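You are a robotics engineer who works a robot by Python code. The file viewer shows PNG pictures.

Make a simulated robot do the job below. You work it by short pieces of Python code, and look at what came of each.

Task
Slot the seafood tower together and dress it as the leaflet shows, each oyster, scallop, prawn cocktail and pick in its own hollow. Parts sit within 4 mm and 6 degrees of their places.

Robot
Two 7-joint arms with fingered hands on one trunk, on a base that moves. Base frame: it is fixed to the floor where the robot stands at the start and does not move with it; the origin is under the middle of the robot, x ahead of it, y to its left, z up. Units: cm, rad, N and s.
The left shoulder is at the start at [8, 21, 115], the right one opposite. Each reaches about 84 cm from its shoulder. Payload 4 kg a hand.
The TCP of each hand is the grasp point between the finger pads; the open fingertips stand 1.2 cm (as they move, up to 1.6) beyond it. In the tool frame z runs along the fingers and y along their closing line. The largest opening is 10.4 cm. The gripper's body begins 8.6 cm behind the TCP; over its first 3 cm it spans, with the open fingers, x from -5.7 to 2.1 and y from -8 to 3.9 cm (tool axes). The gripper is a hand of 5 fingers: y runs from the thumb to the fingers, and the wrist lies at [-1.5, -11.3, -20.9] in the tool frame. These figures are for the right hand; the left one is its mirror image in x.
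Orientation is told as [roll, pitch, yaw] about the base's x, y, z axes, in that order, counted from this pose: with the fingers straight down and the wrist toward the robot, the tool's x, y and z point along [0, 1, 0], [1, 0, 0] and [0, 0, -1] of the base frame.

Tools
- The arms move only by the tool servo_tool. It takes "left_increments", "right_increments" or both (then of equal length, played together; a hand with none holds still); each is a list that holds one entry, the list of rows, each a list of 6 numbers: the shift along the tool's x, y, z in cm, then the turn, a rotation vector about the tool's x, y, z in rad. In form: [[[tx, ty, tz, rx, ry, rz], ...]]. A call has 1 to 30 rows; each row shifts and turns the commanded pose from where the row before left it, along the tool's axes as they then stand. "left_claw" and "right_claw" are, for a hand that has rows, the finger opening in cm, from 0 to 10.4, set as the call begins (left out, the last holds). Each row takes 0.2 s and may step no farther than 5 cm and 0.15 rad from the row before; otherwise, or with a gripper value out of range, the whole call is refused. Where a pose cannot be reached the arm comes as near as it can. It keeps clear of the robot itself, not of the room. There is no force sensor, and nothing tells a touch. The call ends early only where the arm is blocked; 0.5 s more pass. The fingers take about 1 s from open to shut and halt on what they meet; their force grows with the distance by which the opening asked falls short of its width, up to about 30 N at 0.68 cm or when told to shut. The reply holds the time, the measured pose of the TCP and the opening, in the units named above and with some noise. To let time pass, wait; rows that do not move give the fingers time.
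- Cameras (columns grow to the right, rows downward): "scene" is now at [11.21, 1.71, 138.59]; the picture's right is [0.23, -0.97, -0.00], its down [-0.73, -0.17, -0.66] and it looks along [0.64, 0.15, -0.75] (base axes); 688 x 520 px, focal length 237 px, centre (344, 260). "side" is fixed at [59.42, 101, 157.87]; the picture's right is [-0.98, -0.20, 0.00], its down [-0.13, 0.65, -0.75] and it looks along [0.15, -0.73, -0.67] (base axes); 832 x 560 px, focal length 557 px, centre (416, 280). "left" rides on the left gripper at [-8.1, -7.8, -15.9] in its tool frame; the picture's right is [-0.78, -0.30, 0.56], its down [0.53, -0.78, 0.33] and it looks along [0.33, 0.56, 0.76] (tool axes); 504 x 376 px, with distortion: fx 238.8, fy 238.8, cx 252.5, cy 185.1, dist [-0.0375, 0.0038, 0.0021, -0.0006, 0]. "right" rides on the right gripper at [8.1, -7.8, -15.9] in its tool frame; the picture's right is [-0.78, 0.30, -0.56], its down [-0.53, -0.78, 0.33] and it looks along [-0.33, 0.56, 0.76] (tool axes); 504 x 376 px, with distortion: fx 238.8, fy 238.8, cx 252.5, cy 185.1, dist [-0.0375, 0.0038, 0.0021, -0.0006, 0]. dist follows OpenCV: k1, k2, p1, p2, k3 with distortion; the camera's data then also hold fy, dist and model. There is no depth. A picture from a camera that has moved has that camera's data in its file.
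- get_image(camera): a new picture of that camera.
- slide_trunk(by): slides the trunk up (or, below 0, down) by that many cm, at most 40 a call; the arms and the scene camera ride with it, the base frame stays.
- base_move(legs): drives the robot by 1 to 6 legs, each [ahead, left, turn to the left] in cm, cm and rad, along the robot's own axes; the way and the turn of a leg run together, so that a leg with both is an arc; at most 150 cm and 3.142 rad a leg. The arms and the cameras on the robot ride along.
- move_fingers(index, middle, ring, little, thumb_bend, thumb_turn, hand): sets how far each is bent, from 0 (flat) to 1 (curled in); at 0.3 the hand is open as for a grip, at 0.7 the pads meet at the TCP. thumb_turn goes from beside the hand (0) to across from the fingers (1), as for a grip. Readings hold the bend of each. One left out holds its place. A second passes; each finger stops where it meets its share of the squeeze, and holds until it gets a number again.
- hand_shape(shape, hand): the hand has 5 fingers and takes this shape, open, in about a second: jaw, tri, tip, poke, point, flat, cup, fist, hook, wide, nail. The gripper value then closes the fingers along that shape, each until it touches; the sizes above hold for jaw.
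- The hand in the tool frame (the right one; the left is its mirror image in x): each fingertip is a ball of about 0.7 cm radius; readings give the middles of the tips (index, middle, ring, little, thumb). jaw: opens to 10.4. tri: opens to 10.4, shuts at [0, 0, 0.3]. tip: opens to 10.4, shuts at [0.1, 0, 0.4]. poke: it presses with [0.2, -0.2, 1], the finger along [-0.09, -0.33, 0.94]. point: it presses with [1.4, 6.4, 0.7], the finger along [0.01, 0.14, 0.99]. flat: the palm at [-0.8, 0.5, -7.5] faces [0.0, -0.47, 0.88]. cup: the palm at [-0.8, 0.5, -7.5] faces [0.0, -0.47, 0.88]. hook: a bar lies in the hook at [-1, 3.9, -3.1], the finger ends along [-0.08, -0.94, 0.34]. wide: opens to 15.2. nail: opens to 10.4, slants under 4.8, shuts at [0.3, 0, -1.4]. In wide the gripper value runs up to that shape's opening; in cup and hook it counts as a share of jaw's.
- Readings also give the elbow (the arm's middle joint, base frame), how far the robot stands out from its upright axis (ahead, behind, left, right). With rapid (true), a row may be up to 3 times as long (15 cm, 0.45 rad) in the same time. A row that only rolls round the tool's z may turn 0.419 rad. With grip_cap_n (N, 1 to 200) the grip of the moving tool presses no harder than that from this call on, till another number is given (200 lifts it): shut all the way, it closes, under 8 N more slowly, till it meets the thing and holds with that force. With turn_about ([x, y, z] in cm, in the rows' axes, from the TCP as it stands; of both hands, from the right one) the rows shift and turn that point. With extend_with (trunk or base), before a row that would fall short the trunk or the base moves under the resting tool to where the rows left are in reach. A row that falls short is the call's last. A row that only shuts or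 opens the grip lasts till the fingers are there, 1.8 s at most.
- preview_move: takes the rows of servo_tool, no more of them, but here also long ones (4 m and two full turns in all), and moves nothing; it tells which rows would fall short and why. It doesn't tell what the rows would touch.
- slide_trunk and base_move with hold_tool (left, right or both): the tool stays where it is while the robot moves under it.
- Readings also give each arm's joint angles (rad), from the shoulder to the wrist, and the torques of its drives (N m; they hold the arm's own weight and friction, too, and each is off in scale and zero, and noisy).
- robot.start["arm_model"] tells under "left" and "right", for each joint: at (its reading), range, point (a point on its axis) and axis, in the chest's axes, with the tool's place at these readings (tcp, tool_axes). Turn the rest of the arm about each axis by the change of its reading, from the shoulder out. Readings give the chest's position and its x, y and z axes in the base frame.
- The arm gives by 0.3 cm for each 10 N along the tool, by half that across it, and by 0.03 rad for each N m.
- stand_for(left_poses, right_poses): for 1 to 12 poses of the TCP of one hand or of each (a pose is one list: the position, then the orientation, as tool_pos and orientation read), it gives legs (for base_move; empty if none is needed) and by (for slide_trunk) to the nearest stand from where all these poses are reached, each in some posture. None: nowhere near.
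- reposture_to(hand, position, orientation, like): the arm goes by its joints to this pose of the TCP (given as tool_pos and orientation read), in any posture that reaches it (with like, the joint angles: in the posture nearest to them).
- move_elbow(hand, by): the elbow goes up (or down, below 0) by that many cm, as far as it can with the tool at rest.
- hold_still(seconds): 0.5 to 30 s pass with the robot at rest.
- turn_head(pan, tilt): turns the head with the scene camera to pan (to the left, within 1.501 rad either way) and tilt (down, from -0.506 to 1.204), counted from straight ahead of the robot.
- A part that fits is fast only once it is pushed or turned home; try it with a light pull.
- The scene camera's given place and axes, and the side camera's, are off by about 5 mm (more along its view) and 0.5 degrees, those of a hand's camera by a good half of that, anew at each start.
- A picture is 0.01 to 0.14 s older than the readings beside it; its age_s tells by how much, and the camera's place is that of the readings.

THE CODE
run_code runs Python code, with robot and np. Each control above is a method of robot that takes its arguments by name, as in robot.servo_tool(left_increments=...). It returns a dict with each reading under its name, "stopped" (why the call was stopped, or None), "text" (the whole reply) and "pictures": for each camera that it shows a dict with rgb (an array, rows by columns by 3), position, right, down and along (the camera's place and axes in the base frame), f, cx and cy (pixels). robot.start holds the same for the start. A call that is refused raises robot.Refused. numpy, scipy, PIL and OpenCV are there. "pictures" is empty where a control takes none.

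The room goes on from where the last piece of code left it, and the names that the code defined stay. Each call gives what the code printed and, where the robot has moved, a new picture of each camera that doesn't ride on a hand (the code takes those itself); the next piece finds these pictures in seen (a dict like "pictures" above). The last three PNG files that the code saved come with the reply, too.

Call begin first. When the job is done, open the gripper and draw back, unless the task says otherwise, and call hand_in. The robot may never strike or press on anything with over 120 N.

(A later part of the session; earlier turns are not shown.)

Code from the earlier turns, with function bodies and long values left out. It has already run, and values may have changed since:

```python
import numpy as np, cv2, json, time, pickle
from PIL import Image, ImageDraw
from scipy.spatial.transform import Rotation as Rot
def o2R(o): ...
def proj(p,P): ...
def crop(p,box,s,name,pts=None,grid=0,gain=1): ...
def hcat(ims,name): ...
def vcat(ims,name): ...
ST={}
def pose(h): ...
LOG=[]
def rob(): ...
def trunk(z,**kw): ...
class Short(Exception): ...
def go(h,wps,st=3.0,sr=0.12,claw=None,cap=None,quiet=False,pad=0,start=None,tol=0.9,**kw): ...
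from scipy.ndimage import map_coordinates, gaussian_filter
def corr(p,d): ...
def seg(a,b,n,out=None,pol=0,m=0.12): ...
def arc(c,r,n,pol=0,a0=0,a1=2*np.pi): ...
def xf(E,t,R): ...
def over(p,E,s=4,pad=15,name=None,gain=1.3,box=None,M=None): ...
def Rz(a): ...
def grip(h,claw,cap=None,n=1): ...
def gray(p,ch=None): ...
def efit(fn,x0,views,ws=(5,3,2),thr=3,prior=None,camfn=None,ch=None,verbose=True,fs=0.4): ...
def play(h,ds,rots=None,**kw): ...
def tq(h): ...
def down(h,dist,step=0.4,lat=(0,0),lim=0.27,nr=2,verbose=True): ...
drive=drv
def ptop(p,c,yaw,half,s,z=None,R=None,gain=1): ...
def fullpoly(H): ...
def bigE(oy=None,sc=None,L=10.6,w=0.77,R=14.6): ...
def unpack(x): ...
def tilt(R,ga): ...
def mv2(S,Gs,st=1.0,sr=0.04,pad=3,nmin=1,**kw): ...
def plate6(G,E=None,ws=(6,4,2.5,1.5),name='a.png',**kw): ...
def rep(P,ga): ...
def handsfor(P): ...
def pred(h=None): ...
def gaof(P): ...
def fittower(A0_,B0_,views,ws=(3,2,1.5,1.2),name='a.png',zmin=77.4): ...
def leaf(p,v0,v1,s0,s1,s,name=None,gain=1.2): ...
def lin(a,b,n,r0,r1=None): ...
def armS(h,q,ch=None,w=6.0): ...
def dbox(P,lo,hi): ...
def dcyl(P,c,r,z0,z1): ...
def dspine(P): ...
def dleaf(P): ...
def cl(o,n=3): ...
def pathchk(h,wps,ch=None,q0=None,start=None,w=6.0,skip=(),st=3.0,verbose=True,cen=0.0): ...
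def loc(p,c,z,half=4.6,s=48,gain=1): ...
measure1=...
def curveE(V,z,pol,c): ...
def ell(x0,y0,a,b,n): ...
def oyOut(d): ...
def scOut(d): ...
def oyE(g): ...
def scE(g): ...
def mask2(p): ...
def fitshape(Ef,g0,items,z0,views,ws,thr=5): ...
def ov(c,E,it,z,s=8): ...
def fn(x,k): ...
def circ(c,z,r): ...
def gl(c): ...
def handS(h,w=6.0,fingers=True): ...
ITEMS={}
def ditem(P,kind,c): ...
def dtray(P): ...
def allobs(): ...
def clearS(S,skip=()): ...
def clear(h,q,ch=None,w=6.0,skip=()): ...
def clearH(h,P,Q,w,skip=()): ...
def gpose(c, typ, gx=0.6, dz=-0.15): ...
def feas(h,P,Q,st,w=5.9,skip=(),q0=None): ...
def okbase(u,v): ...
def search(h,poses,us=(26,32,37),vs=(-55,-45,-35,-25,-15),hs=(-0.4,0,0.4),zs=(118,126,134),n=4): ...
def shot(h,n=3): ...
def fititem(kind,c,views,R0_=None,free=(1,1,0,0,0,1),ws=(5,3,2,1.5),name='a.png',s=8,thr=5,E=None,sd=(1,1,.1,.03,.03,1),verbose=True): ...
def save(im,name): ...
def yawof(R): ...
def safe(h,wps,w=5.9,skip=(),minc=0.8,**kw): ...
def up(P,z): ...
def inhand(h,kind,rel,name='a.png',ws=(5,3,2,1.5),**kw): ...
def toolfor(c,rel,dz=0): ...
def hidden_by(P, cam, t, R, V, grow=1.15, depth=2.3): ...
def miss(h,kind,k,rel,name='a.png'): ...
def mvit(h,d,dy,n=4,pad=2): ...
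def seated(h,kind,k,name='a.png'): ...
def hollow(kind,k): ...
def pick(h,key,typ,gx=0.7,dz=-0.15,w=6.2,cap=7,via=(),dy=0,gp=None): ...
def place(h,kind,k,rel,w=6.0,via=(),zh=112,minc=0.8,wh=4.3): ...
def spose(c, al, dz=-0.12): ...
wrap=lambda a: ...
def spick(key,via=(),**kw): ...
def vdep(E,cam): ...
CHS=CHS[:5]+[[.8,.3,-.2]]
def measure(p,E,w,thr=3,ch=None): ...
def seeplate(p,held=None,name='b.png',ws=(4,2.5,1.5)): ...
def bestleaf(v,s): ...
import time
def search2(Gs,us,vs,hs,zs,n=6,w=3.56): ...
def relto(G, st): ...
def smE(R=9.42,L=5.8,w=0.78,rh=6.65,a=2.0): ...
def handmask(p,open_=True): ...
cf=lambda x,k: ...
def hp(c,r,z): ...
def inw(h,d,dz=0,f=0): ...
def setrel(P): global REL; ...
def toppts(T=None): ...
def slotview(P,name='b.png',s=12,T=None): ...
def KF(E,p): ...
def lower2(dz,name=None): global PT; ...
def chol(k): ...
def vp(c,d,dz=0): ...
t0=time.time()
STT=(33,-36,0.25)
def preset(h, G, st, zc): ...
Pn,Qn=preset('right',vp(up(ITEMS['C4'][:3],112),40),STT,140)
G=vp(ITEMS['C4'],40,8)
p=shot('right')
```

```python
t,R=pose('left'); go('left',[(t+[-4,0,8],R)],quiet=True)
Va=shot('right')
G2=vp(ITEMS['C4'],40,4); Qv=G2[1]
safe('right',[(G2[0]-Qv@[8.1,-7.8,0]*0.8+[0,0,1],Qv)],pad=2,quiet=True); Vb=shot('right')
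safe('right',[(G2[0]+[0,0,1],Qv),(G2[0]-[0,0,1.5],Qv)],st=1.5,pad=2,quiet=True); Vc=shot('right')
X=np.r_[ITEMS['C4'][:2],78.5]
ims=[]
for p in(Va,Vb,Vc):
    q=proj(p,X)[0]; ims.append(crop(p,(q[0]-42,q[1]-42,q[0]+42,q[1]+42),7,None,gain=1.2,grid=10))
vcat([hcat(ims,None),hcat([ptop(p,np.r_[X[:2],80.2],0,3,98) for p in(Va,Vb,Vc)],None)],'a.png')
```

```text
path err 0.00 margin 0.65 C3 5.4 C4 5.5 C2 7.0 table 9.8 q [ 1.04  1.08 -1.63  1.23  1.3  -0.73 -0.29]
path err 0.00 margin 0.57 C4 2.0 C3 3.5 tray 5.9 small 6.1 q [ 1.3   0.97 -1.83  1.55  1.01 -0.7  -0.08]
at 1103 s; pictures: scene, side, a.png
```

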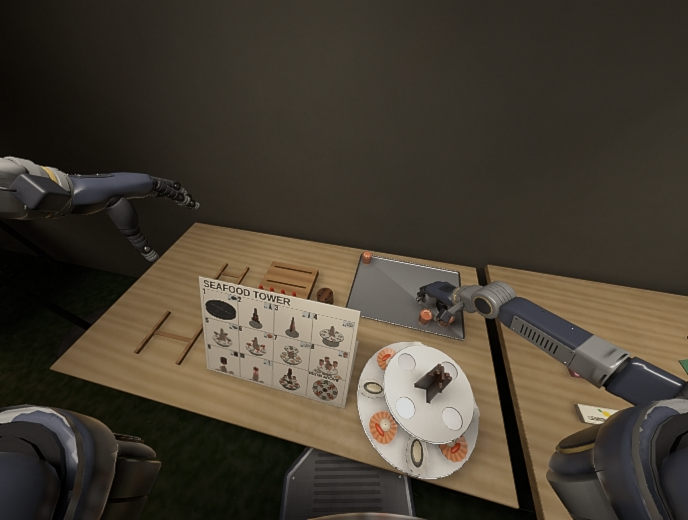

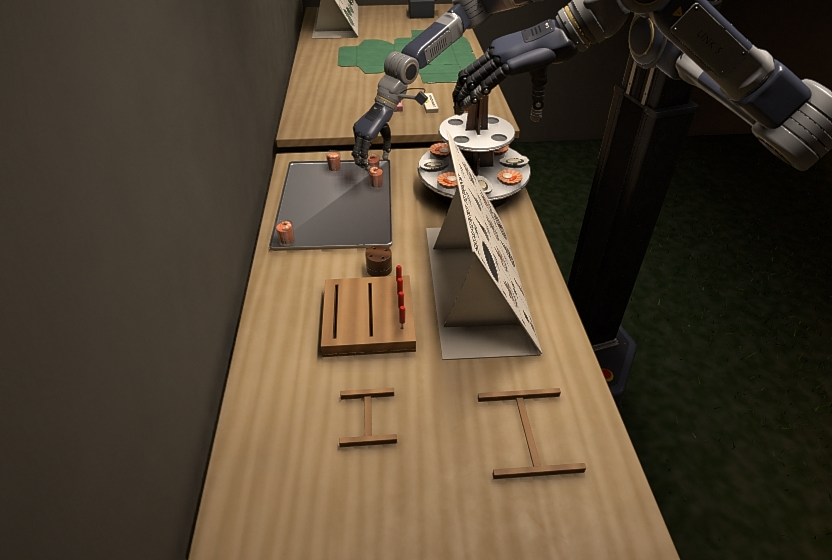

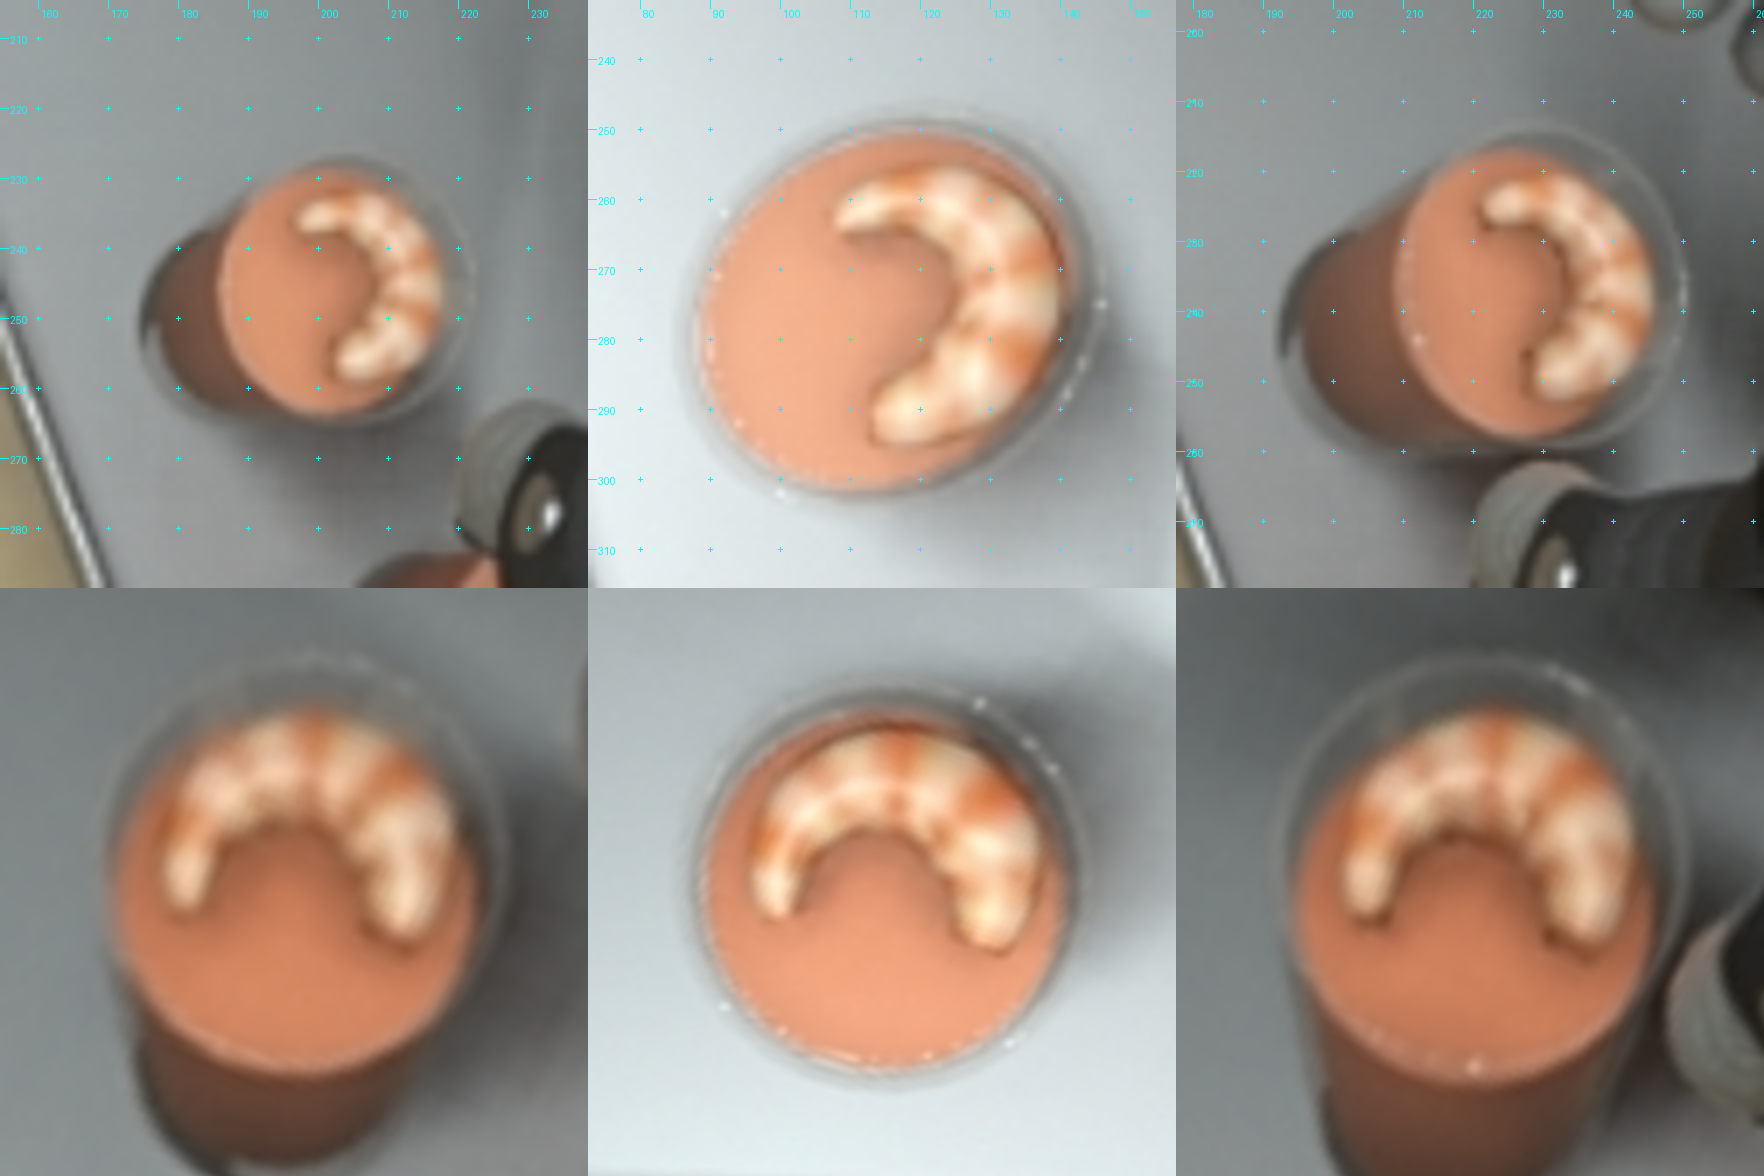

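```python
def ckE(cam,t,R,g=None):
    # edges of a cocktail with the middle of its filling's top at t, as seen from cam (in its own frame)
    rf,hb,rb=CG if g is None else g; c=R.T@(np.array(cam)-t); a=np.arctan2(c[1],c[0]); E=[]
    V=ell(0,0,rf,rf,40); e=curveE(V,0,-1,1); da=np.abs(wrap(np.arctan2(V[:,1],V[:,0])-a)); pa=np.abs(wrap(np.arctan2(V[:,1],V[:,0])))
    steep=np.hypot(c[0],c[1])<0.25*c[2]
    E.append(e[(da<2.0)|(pa>1.9)|steep])
    if not steep:
        V=ell(0,0,rb,rb,40); e=curveE(V,-hb,-1,1); da=np.abs(wrap(np.arctan2(V[:,1],V[:,0])-a)); E.append(e[da<1.2])
        for s in(1,-1):
            o=np.array([np.cos(a+s*1.42),np.sin(a+s*1.42),0]); E.append(np.c_[seg(o*rf,o*rb-[0,0,hb],5,o,-1,.25),np.full(5,1)])
    return np.vstack(E)
Vs=[Va,Vb,Vc]; CG=np.array([1.82,3.9,1.55]); t0_=np.r_[ITEMS['C4'][:2],79.9]
sig=np.tile([.03]*3+[.0007]*3,3); cf=lambda x,k:corr(Vs[k],x[6+6*k:12+6*k])
x=efit(lambda x,k:xf(ckE(Vs[k]['position'],t0_,np.eye(3),x[3:6]),x[:3],np.eye(3)),np.r_[t0_,CG,np.zeros(18)],Vs,ws=(4,3,2,1.5),thr=4,camfn=cf,prior=lambda x:np.r_[x[6:]/sig*0.6])
print(x[:6],x[6:]/sig); CG=x[3:6].copy(); tC=x[:3].copy()
ims=[]
for k,p in enumerate(Vs):
    E=xf(ckE(p['position'],tC,np.eye(3)),tC,np.eye(3)); E=np.vstack([E[:,:10],arc(tC+[0,0,0.85],2.0,50),arc([tC[0],tC[1],75.4],1.75,50)]); ims.append(over(cf(x,k),E,8,pad=6,gain=1.2))
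save(hcat(ims,None),'a.png')
```

```text
fit n [49, 40, 37] mad [0.2  0.06 0.14]
[ 86.36 -49.38  79.91   1.84   4.1    1.5 ] [-0.54  0.53 -0.26 -0.42 -0.36 -0.03  0.23  0.21  0.08 -0.08  0.12 -0.09  0.32 -0.74  0.18  0.4   0.18  0.  ]
at 1103 s; pictures: a.png
```

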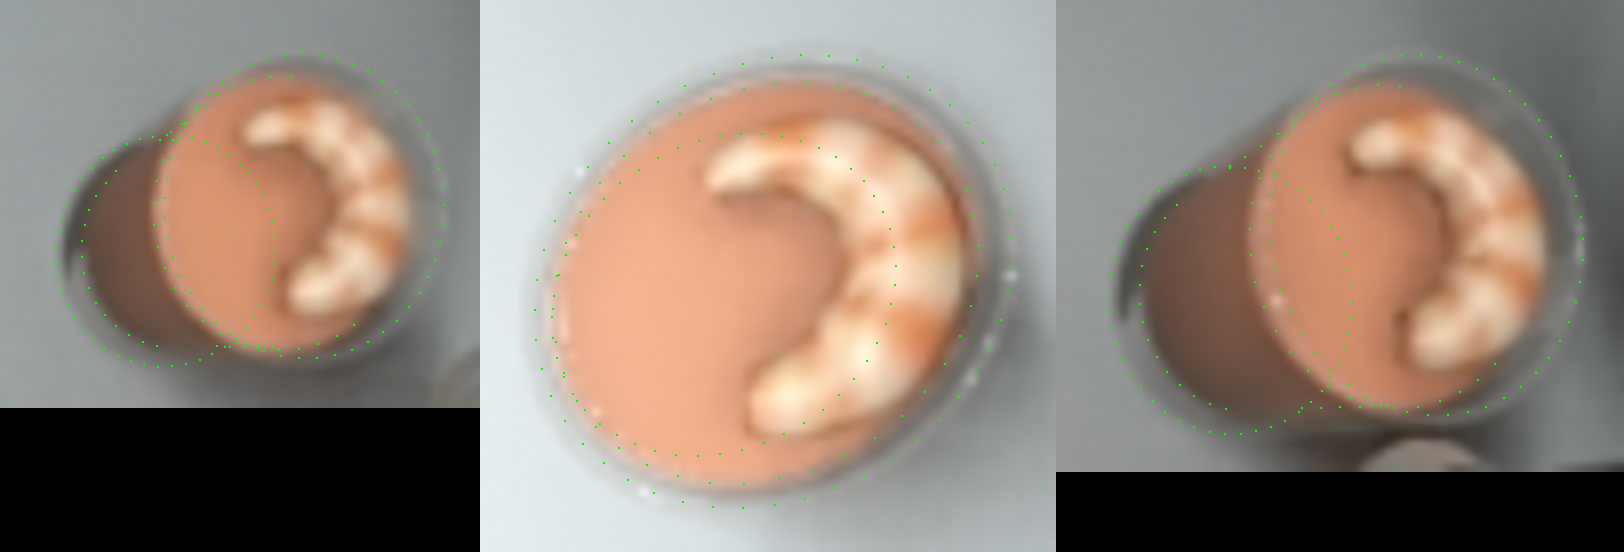

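```python
ANG=np.radians(np.arange(0,360,2.))
def prof(p,t,R,zp=0.42):
    o=[]
    for r in(0.95,1.1,1.25):
        q=proj(p,t+np.c_[r*np.cos(ANG),r*np.sin(ANG),np.full(len(ANG),zp)]@R.T); a=np.stack([map_coordinates(p['rgb'][...,c].astype(float),[q[:,1],q[:,0]],order=1) for c in range(3)],1); o.append(a[:,1]/a[:,0])
    return np.mean(o,0)
PR=[prof(cf(x,k),tC,np.eye(3)) for k in range(3)]
im=Image.new('RGB',(1440,400),'white'); d=ImageDraw.Draw(im)
for pr,c in zip(PR,('red','green','blue')):
    pr=np.roll(pr,90); d.line([(i*8,400-(v-0.5)*800) for i,v in enumerate(pr)],fill=c)
for a in range(-180,180,15): d.text(((a+180)*4,385),str(a),fill='black'); d.line([(a+180)*4,370,(a+180)*4,380],fill='black')
acc=[]
for i in(292,291,290,289,288,271):
    A=np.array(leaf(LOG[i],-19.5,-28.8,0,9,120,gain=1)).astype(float)
    g=cv2.GaussianBlur(A[...,0]-A[...,2],(0,0),3); gr=A.mean(2)
    for cx,cy in((356,406),(618,406),(356,668),(618,668)):
        yy,xx=np.mgrid[-70:71,-70:71]; ring=np.exp(-0.5*((np.hypot(xx,yy)-53)/6)**2); ring-=ring.mean()
        m=cv2.matchTemplate(gr[cy-110:cy+110,cx-110:cx+110].astype(np.float32),-ring.astype(np.float32),cv2.TM_CCOEFF_NORMED); j=np.unravel_index(m.argmax(),m.shape); y0=cy-110+j[0]; x0=cx-110+j[1]
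        acc.append(A[y0:y0+141,x0:x0+141])
M=np.mean(acc,0); M=np.clip((M-M.min())/(M.max()-M.min())*300,0,255).astype(np.uint8)
vcat([im,hcat([Image.fromarray(M).resize((564,564),Image.BICUBIC),ptop(cf(x,1),tC+[0,0,0.4],0,2.55,110)],None)],'a.png')
```

```text
at 1103 s; pictures: a.png
```

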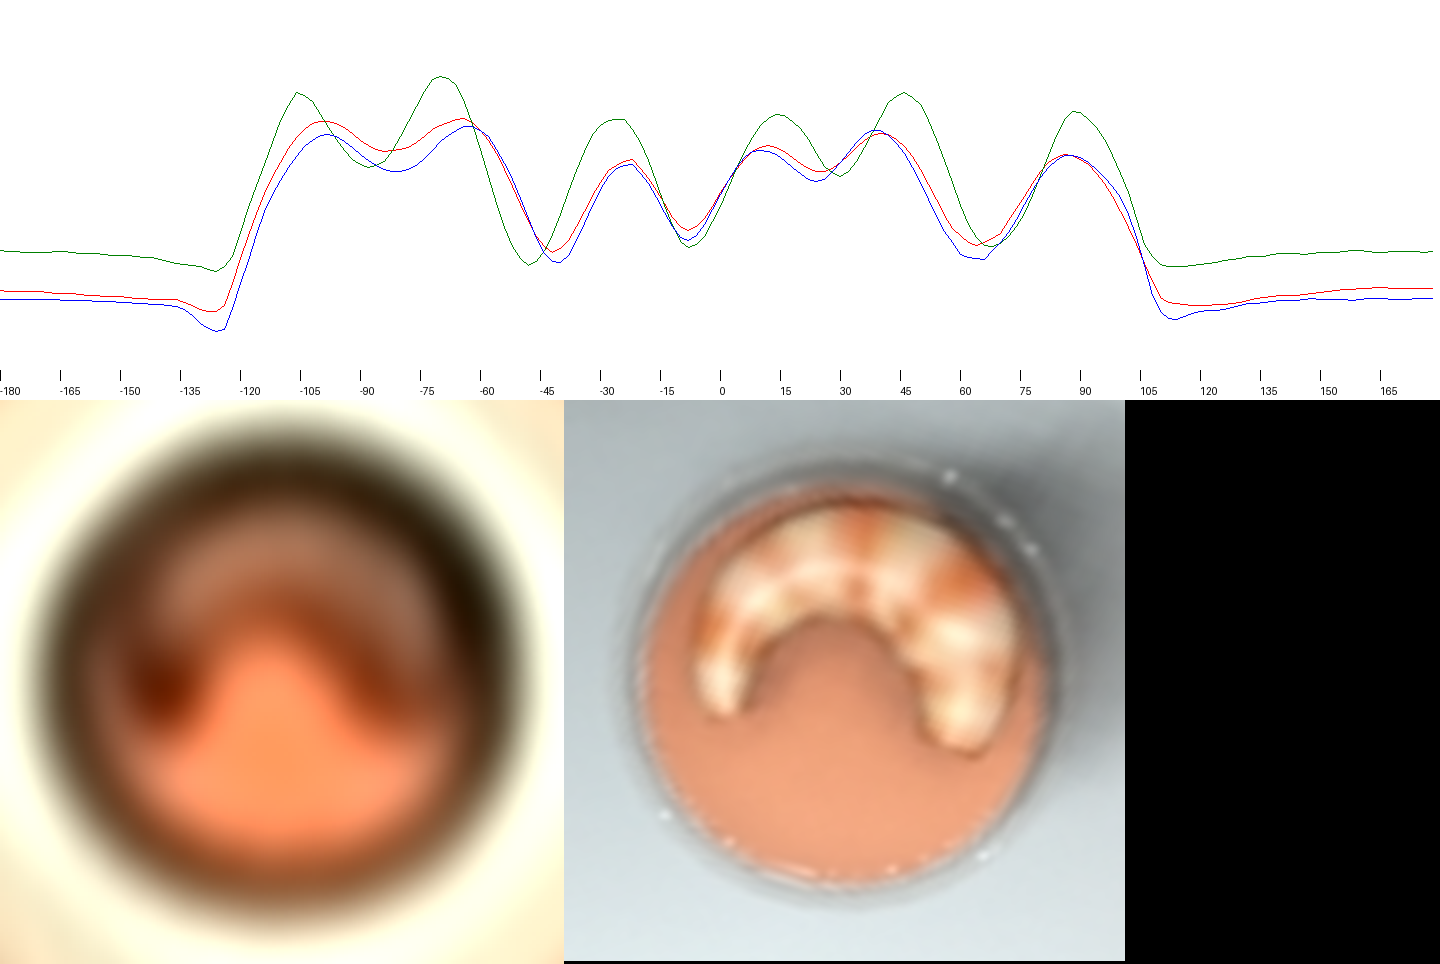

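```python
TPL=np.roll(PR[1],4); TPL=TPL-TPL.mean()
def ckyaw(p,t,R):
    pr=prof(p,t,R,0.52); pr=pr-pr.mean(); cc=np.array([pr@np.roll(TPL,i) for i in range(180)]); i=cc.argmax(); a,b,c=cc[i-1],cc[i],cc[(i+1)%180]
    return wrap(np.radians(2*(i+0.5*(a-c)/(a-2*b+c)))), b/np.linalg.norm(pr)/np.linalg.norm(TPL)
def fitck(p,t0,R0_,sd=(1,1,.05,.01,.01),ws=(6,4,2.5,1.5),name='a.png',yaw=True):
    t,R=np.array(t0,float),R0_
    for it in range(2):
        E=ckE(p['position'],t,R); S=lambda x:(t+x[:3],Rot.from_rotvec([x[3],x[4],0]).as_matrix()@R); pr=0.3/np.array(sd); off=np.r_[t-t0,Rot.from_matrix(R@R0_.T).as_rotvec()[:2]]
        x=efit(lambda x,k:xf(E,*S(x)),np.zeros(5),[p],ws=ws if it==0 else(2,1.5),thr=4,prior=lambda x:(x+off)*pr,verbose=False); t,R=S(x)
        if yaw: dy,sc=ckyaw(p,t,R); R=R@Rz(dy)
        else: sc=0
    r=efit.r[0]; fitck.ok=len(r)>=22 and np.median(np.abs(r))<0.35
    print('glass',t,'moved',t-t0,'yaw %.1f (%.2f)'%(np.degrees(yawof(R)),sc),'tilt',np.round(R[:2,2],3).tolist(),'n',len(r),'mad %.2f'%np.median(np.abs(r)))
    fitck.im=over(p,np.vstack([xf(ckE(p['position'],t,R),t,R)[:,:10],xf(arc([0,0,-4.55],1.75,40),t,R),xf(seg([0,0,.5],[1.6,0,.5],12),t,R)]),7,pad=22,gain=1.2)
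    if name: save(fitck.im,name)
    return t,R
ZF=79.91
def approachC(key,psi,phi=0,h='right',w=5.5):
    c=ITEMS[key]; Q=o2R([0,0,psi]); t=np.r_[c[:2],ZF]; R=Rz(phi)
    safe(h,[(up(t,83.3),Q)],w=w,st=1.5,pad=2,claw=w,quiet=True)
    p=shot(h); t1,R=fitck(p,t,R)
    if np.linalg.norm(t1-t)>0.6 or not fitck.ok: crop(p,None,2,'b.png'); raise Short('glass not where expected')
    t=t1; tt,TR=p['tool']; d=t-tt; mvit(h,[d[0],d[1],81.9-tt[2]],0,n=3)
    p=shot(h); t1,R=fitck(p,t,R); tt,TR=p['tool']; d=t1-tt; print('to go',d)
    if np.linalg.norm(d[:2])>0.35 or not fitck.ok: raise Short('off')
    if not down(h,-d[2]+0.45,step=0.65,lat=d[:2]): raise Short('contact')
    p=shot(h); t,R=fitck(p,t1,R); tt,TR=p['tool']; rel=((t-tt)@TR,TR.T@R); print('in tool',rel[0]); ITEMS[key]=np.r_[t[:2],80.8,yawof(R)]
    return rel
rel=approachC('C4',np.radians(35))
```

```text
path err 0.00 margin 0.58 C4 1.9 C3 3.8 tray 5.9 small 6.2 q [ 1.29  1.02 -1.88  1.59  0.9  -0.68  0.16]
glass [ 86.36 -49.39  79.9 ] moved [-0.05 -0.06 -0.01] yaw -7.3 (0.94) tilt [-0.001, -0.005] n 39 mad 0.12
glass [ 86.27 -49.4   79.91] moved [-0.08 -0.01  0.01] yaw -7.1 (0.93) tilt [-0.003, -0.003] n 40 mad 0.10
to go [-0.14  0.02 -2.03]
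down to 79.42 [-0.01 -0.05 -0.01 -0.04] [-0.15  0.1  -0.37  0.33 -0.04 -0.04  0.06]
glass [ 86.31 -49.36  79.91] moved [0.04 0.04 0.  ] yaw -6.9 (0.90) tilt [-0.014, 0.004] n 42 mad 0.16
in tool [-0.05  0.09 -0.49]
at 1108 s; pictures: scene, side, a.png
```

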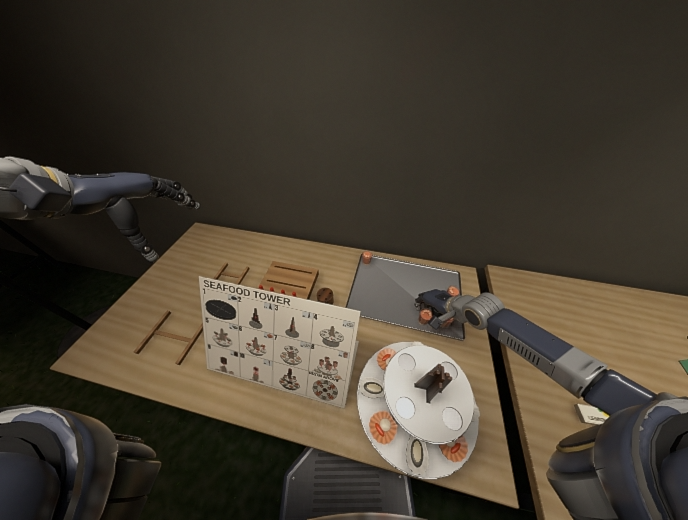

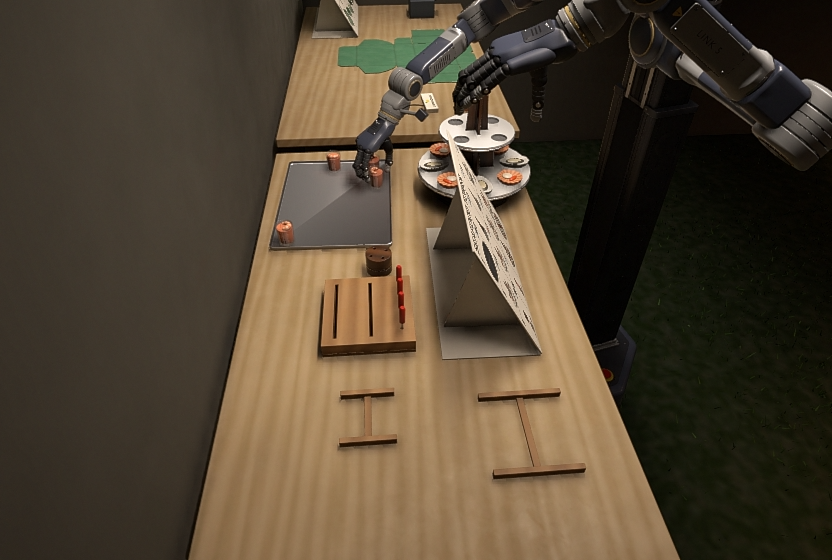

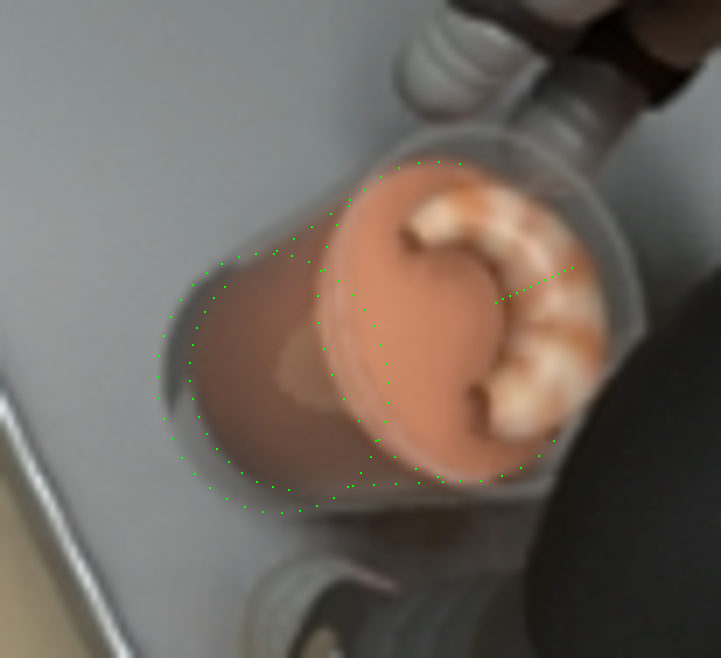

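```python
def inhandC(h,rel,name='a.png',yaw=False,**kw):
    p=shot(h); tt,TR=p['tool']; t,R=fitck(p,tt+TR@rel[0],TR@rel[1],sd=(1,1,.08,.04,.04),name=name,yaw=yaw,**kw)
    rel=((t-tt)@TR,TR.T@R); print('  in tool',rel[0],'open',ST[h+'_opening']); inhandC.p=p; inhandC.w=(t,R); return rel
def liftC(key,rel,h='right'):
    grip(h,0,7,2); rel=inhandC(h,rel,name=None,yaw=False); im=fitck.im
    play(h,[[0,0,0.3]]*3+[[0,0,0.8]]*7+[[0,0,0]]*2); rel=inhandC(h,rel,name=None); save(hcat([im,fitck.im],None),'a.png'); ITEMS.pop(key)
    print('prawn seen off by %.1f (%.2f)'%(np.degrees(ckyaw(inhandC.p,*inhandC.w)[0]),ckyaw(inhandC.p,*inhandC.w)[1]))
    return rel
rel=liftC('C4',rel)
```

```text
right open 3.35 tips [[0.85, 2.31, 0.39], [-0.9, 2.32, 0.38], [-2.49, -0.81, -6.06], [-3.57, -0.79, -6.68], [0.0, -2.62, 0.32]] bend [0.58, 0.58, 0.99, 1.0, 0.56, 1.0]
glass [ 86.15 -49.52  79.89] moved [-0.15 -0.15 -0.  ] yaw -7.0 (0.00) tilt [-0.035, -0.004] n 23 mad 0.11
  in tool [-0.1  -0.12 -0.49] open 3.35
glass [ 86.31 -49.49  86.4 ] moved [ 0.04  0.01 -0.01] yaw -7.1 (0.00) tilt [-0.071, -0.017] n 18 mad 0.09
  in tool [-0.11 -0.09 -0.48] open 3.34
prawn seen off by 0.4 (0.93)
at 1112 s; pictures: scene, side, a.png
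```

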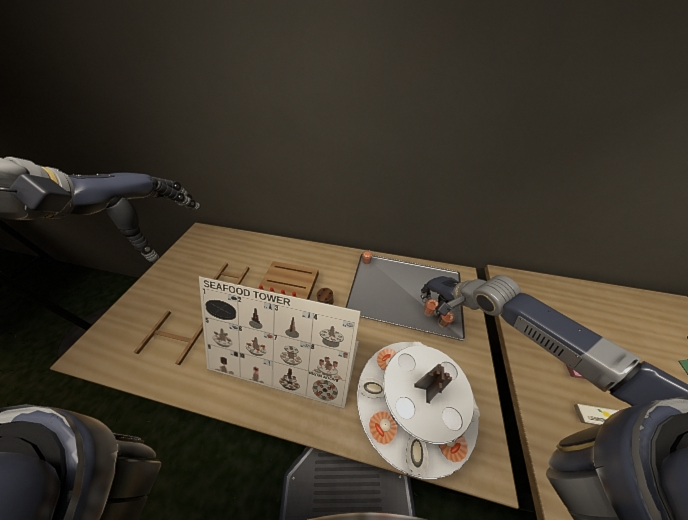

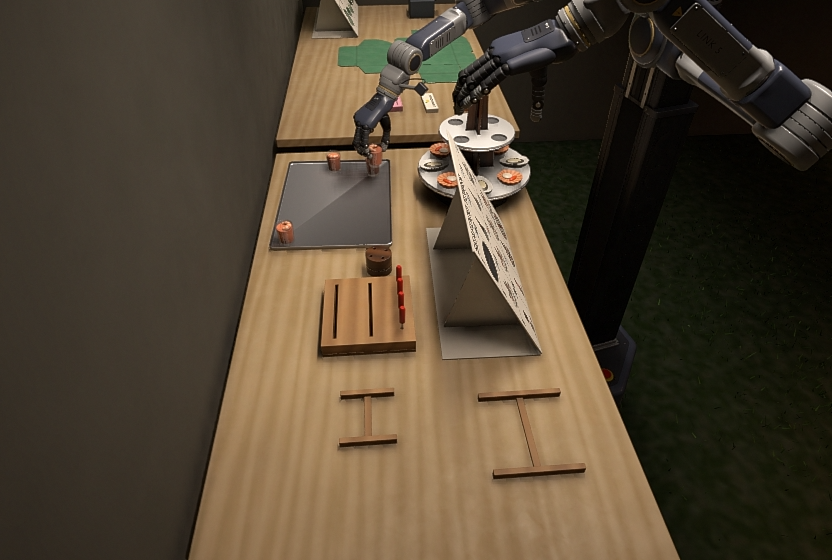

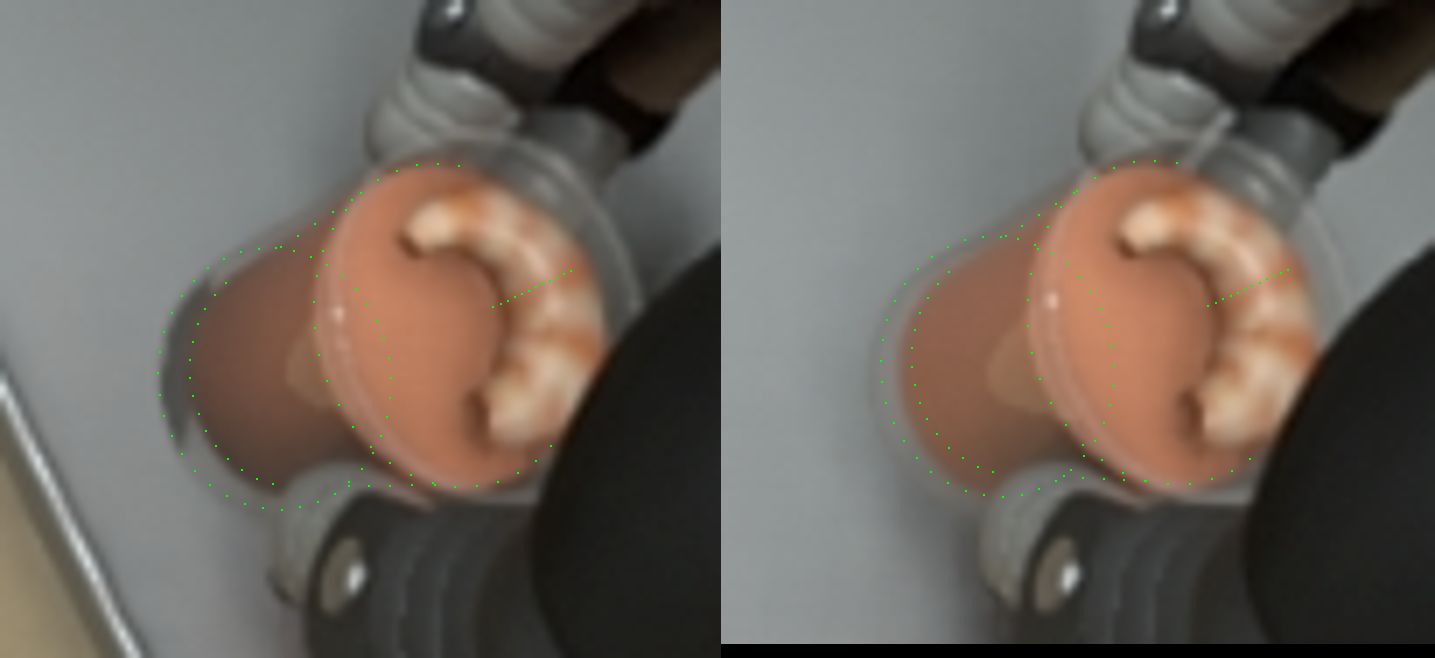

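```python
def mask2(p,wf=21,wt=23):
    m=np.ones(p['rgb'].shape[:2],np.uint8); h=p['cam']
    poly=np.array([[268,165],[296,148],[312,139],[345,139],[385,176],[465,238],[504,235],[504,376],[375,376],[335,282],[300,286],[262,296],[258,255],[275,222]])
    if h=='left': poly=np.c_[504-poly[:,0],poly[:,1]]
    cv2.fillPoly(m,[poly],0); t,R=p['tool']; T=np.array(p['st'][h+'_fingertips']); q=proj(p,T@R.T+t)
    for i in range(5):
        root=np.array([285,175]) if i==0 else (np.array([300,200]) if i<4 else np.array([280,272]))
        if h=='left': root=np.array([504-root[0],root[1]])
        cv2.line(m,tuple(int(round(v)) for v in q[i]),tuple(int(v) for v in root),0,wf if i<4 else wt)
    return m
p=inhandC.p; p['mask']=mask2(p); tt,TR=p['tool']
t,R=fitck(p,tt+TR@rel[0],Rz(yawof(inhandC.w[1])),sd=(1,1,.08,.04,.04),name=None,yaw=True)
q=proj(p,t)[0]; box=(q[0]-60,q[1]-45,q[0]+40,q[1]+55); M=efit.M[0]
save(hcat([fitck.im,crop((p['rgb']*(0.5+0.5*p['mask'][...,None])).astype(np.uint8),box,7,None,pts=M[0][M[2]])],None),'a.png')
```

```text
glass [ 86.23 -49.5   86.43] moved [-0.08 -0.01  0.03] yaw -7.1 (0.90) tilt [-0.004, 0.001] n 23 mad 0.15
at 1112 s; pictures: a.png
```

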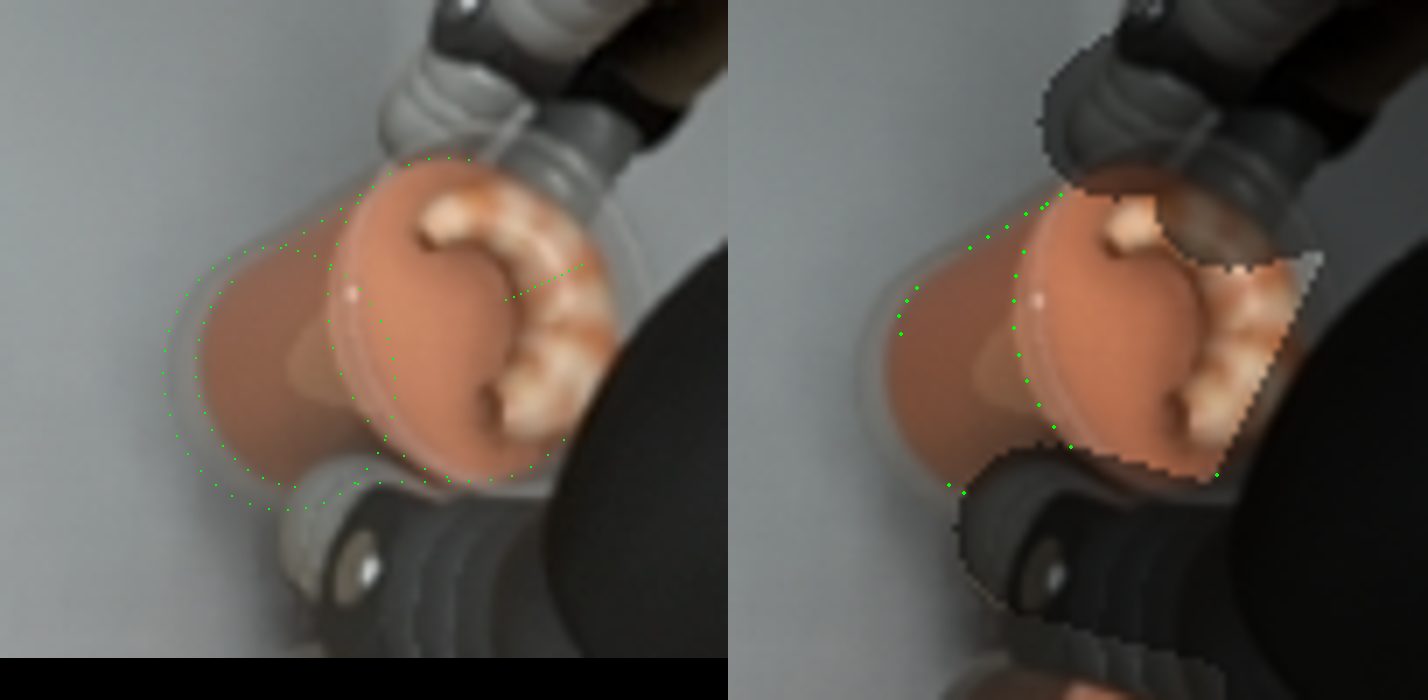

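```python
def maskC(p):
    m=mask2(p,0+1,23); return m
p['mask']=maskC(p)
E0=lambda x:xf(ckE(p['position'],t,R,[1.84,x[3],x[4]]),t+x[:3],Rot.from_rotvec([x[5],x[6],0]).as_matrix()@R)
xx=efit(lambda x,k:E0(x),np.r_[0,0,0,4.2,1.52,0,0],[p],ws=(4,3,2),thr=4,prior=lambda x:np.r_[x[2]*10,x[5:]*60]); print(np.round(xx,3))
M=efit.M[0]; save(hcat([over(p,E0(xx),7,pad=22),crop(p,box,7,None,pts=M[0][M[2]])],None),'a.png')
```

```text
fit n [27] mad [0.11]
[ 0.   -0.01 -0.    3.4   1.62 -0.   -0.  ]
at 1112 s; pictures: a.png
```

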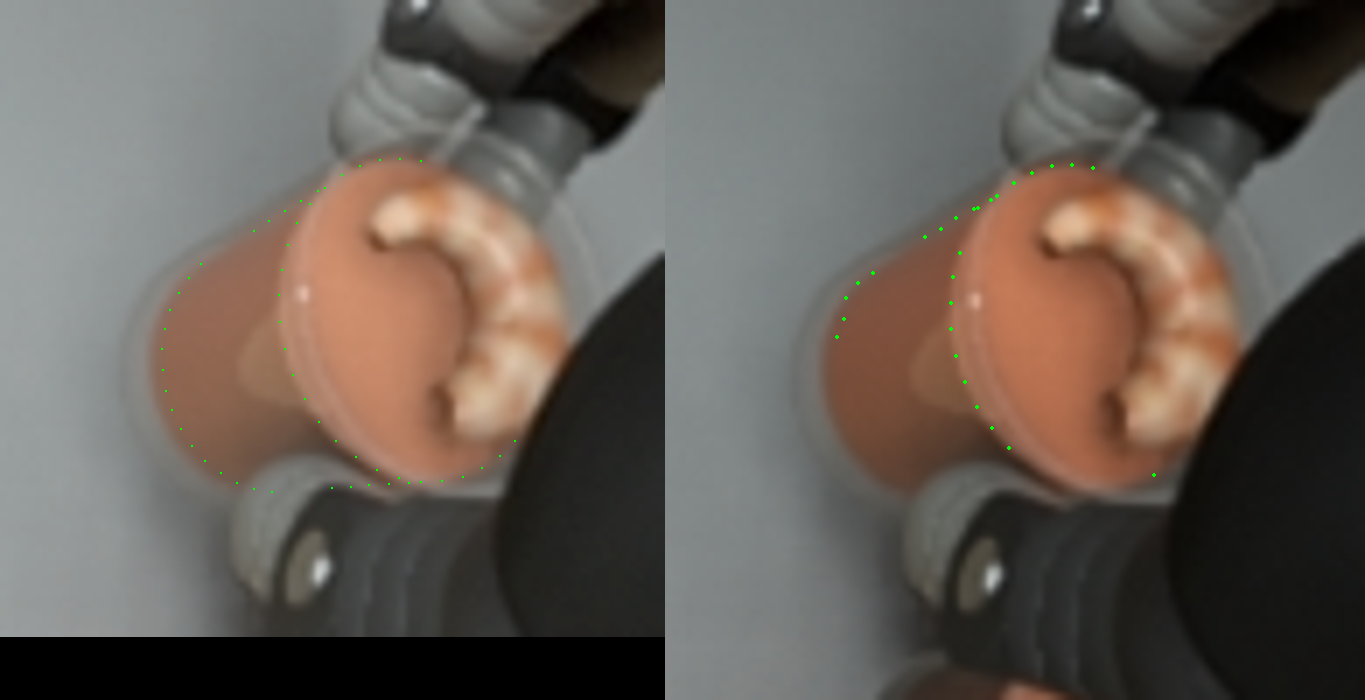

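```python
q=proj(p,t)[0]; print(q); y=int(q[1]+10); xs=np.arange(int(q[0])-52,int(q[0])-14)
print(xs); print(p['rgb'][y,xs].T); print(p['rgb'][y,xs,0].astype(int)-p['rgb'][y,xs,2]); print(p['mask'][y,xs])
E=xf(ckE(p['position'],t,R),t,R); qq,nn,ok=measure(p,E,4,4); i=E[:,2]<t[2]-3.9; print(np.c_[proj(p,E[i,:3]),qq[i],nn[i],ok[i]])
```

```text
[250.54 230.42]
[198 199 200 201 202 203 204 205 206 207 208 209 210 211 212 213 214 215 216 217 218 219 220 221 222 223 224 225 226 227 228 229 230 231 232 233 234 235]
[[130 128 125 123 123 121 119 117 114 111 106 110 113 116 113 112 117 120 120 120 120 121 120 120 120 119 118 125 129 128 127 125 124 123 127 145 156 156]
 [136 134 131 129 129 126 124 123 119 116 109 111 113 110  97  81  78  77  77  77  78  79  77  77  78  77  77  84  88  88  87  87  86  85  86 101 109 106]
 [137 134 132 129 128 126 124 123 119 114 107 109 110 105  87  66  59  57  57  57  57  58  57  56  57  57  56  62  65  64  64  63  62  61  61  76  84  82]]
[-7 -6 -7 -6 -5 -5 -5 -6 -5 -3 -1  1  3 11 26 46 58 63 63 63 63 63 63 64 63 62 62 63 64 64 63 62 62 62 66 69 72 74]
[1 1 1 1 1 1 1 1 1 1 1 1 1 1 1 1 1 1 1 1 1 1 1 1 1 1 1 1 1 1 1 1 1 1 1 1 1 1]
[[216.59 225.72 216.5  225.61  -0.66  -0.75   1.  ]
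 [214.98 227.42 215.09 227.52  -0.78  -0.63   1.  ]
 [213.63 229.43 213.95 229.61  -0.87  -0.49   1.  ]
 [212.58 231.68 214.18 232.28  -0.94  -0.35   1.  ]
 [211.87 234.13 213.76 234.53  -0.98  -0.21   0.  ]
 [211.51 236.71 213.6  236.84  -1.    -0.06   0.  ]
 [211.54 239.36 213.66 239.19  -1.     0.08   0.  ]
 [211.94 242.   213.93 241.55  -0.98   0.22   0.  ]
 [212.72 244.56 214.77 243.78  -0.93   0.36   0.  ]
 [213.85 246.97 215.67 245.95  -0.87   0.49   0.  ]
 [215.29 249.16 216.92 247.9   -0.79   0.61   0.  ]
 [217.02 251.07 218.45 249.55  -0.69   0.73   0.  ]
 [218.98 252.65 217.25 255.19  -0.56   0.83   1.  ]
 [221.11 253.85 221.11 253.84  -0.42   0.91   1.  ]
 [223.36 254.65 223.28 254.96  -0.25   0.97   1.  ]
 [225.66 255.04 225.66 255.06  -0.07   1.     0.  ]]
at 1112 s; pictures: none, as the robot has not moved
```

```python
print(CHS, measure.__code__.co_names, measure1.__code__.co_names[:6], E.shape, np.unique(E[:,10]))
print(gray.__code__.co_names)
g=gray(p,CHS[1]); print(g[y,xs])
qq,nn,ok=measure1(p,E[i],4,4,[1,0,-1]); print(np.c_[qq,ok].T)
```

```text
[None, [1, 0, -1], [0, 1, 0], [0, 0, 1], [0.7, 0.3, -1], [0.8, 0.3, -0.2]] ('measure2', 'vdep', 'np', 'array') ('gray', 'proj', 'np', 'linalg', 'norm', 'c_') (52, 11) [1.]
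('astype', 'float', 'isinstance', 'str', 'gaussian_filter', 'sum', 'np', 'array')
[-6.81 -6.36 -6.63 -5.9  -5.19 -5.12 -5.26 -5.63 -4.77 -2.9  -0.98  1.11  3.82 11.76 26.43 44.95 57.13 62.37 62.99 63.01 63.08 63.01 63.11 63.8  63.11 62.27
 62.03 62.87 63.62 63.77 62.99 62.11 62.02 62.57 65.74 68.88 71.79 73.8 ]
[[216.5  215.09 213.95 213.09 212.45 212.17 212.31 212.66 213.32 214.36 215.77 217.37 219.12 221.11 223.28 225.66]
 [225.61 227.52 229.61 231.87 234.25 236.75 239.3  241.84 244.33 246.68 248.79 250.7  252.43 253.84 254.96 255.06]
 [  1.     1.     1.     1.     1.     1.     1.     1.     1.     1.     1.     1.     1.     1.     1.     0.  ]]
at 1112 s; pictures: none, as the robot has not moved
```

```python
import dis
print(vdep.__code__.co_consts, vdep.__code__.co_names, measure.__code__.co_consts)
CHS.append([1,0,-1]); CC=len(CHS)-1
_ckE=ckE
def ckE(cam,t,R,g=None):
    E=_ckE(cam,t,R,g); E[:,10]=CC; return E
sig=np.tile([.03]*3+[.0007]*3,3); cf=lambda x,k:corr(Vs[k],x[6+6*k:12+6*k])
x=efit(lambda x,k:xf(ckE(Vs[k]['position'],t0_,np.eye(3),x[3:6]),x[:3],np.eye(3)),np.r_[tC,CG,np.zeros(18)],Vs,ws=(4,3,2,1.5),thr=4,camfn=cf,prior=lambda x:np.r_[x[6:]/sig*0.6])
print(x[:6]); CG=x[3:6].copy(); ZF=x[2]
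t,R=fitck(p,t,Rz(yawof(R)),sd=(1,1,.08,.04,.04),name=None,yaw=True)
save(hcat([fitck.im]+[over(cf(x,k),xf(ckE(Vs[k]['position'],x[:3],np.eye(3)),x[:3],np.eye(3)),7,pad=8) for k in(0,2)],None),'a.png')
rel=((t-tt)@TR,TR.T@R); print(rel[0])
```

```text
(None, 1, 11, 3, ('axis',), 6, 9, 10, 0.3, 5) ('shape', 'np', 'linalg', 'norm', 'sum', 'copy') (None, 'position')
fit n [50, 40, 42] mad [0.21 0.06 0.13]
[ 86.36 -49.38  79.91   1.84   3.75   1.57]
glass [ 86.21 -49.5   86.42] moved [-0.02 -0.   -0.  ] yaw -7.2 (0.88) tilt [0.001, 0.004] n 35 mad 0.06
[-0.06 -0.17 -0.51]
at 1112 s; pictures: a.png
```

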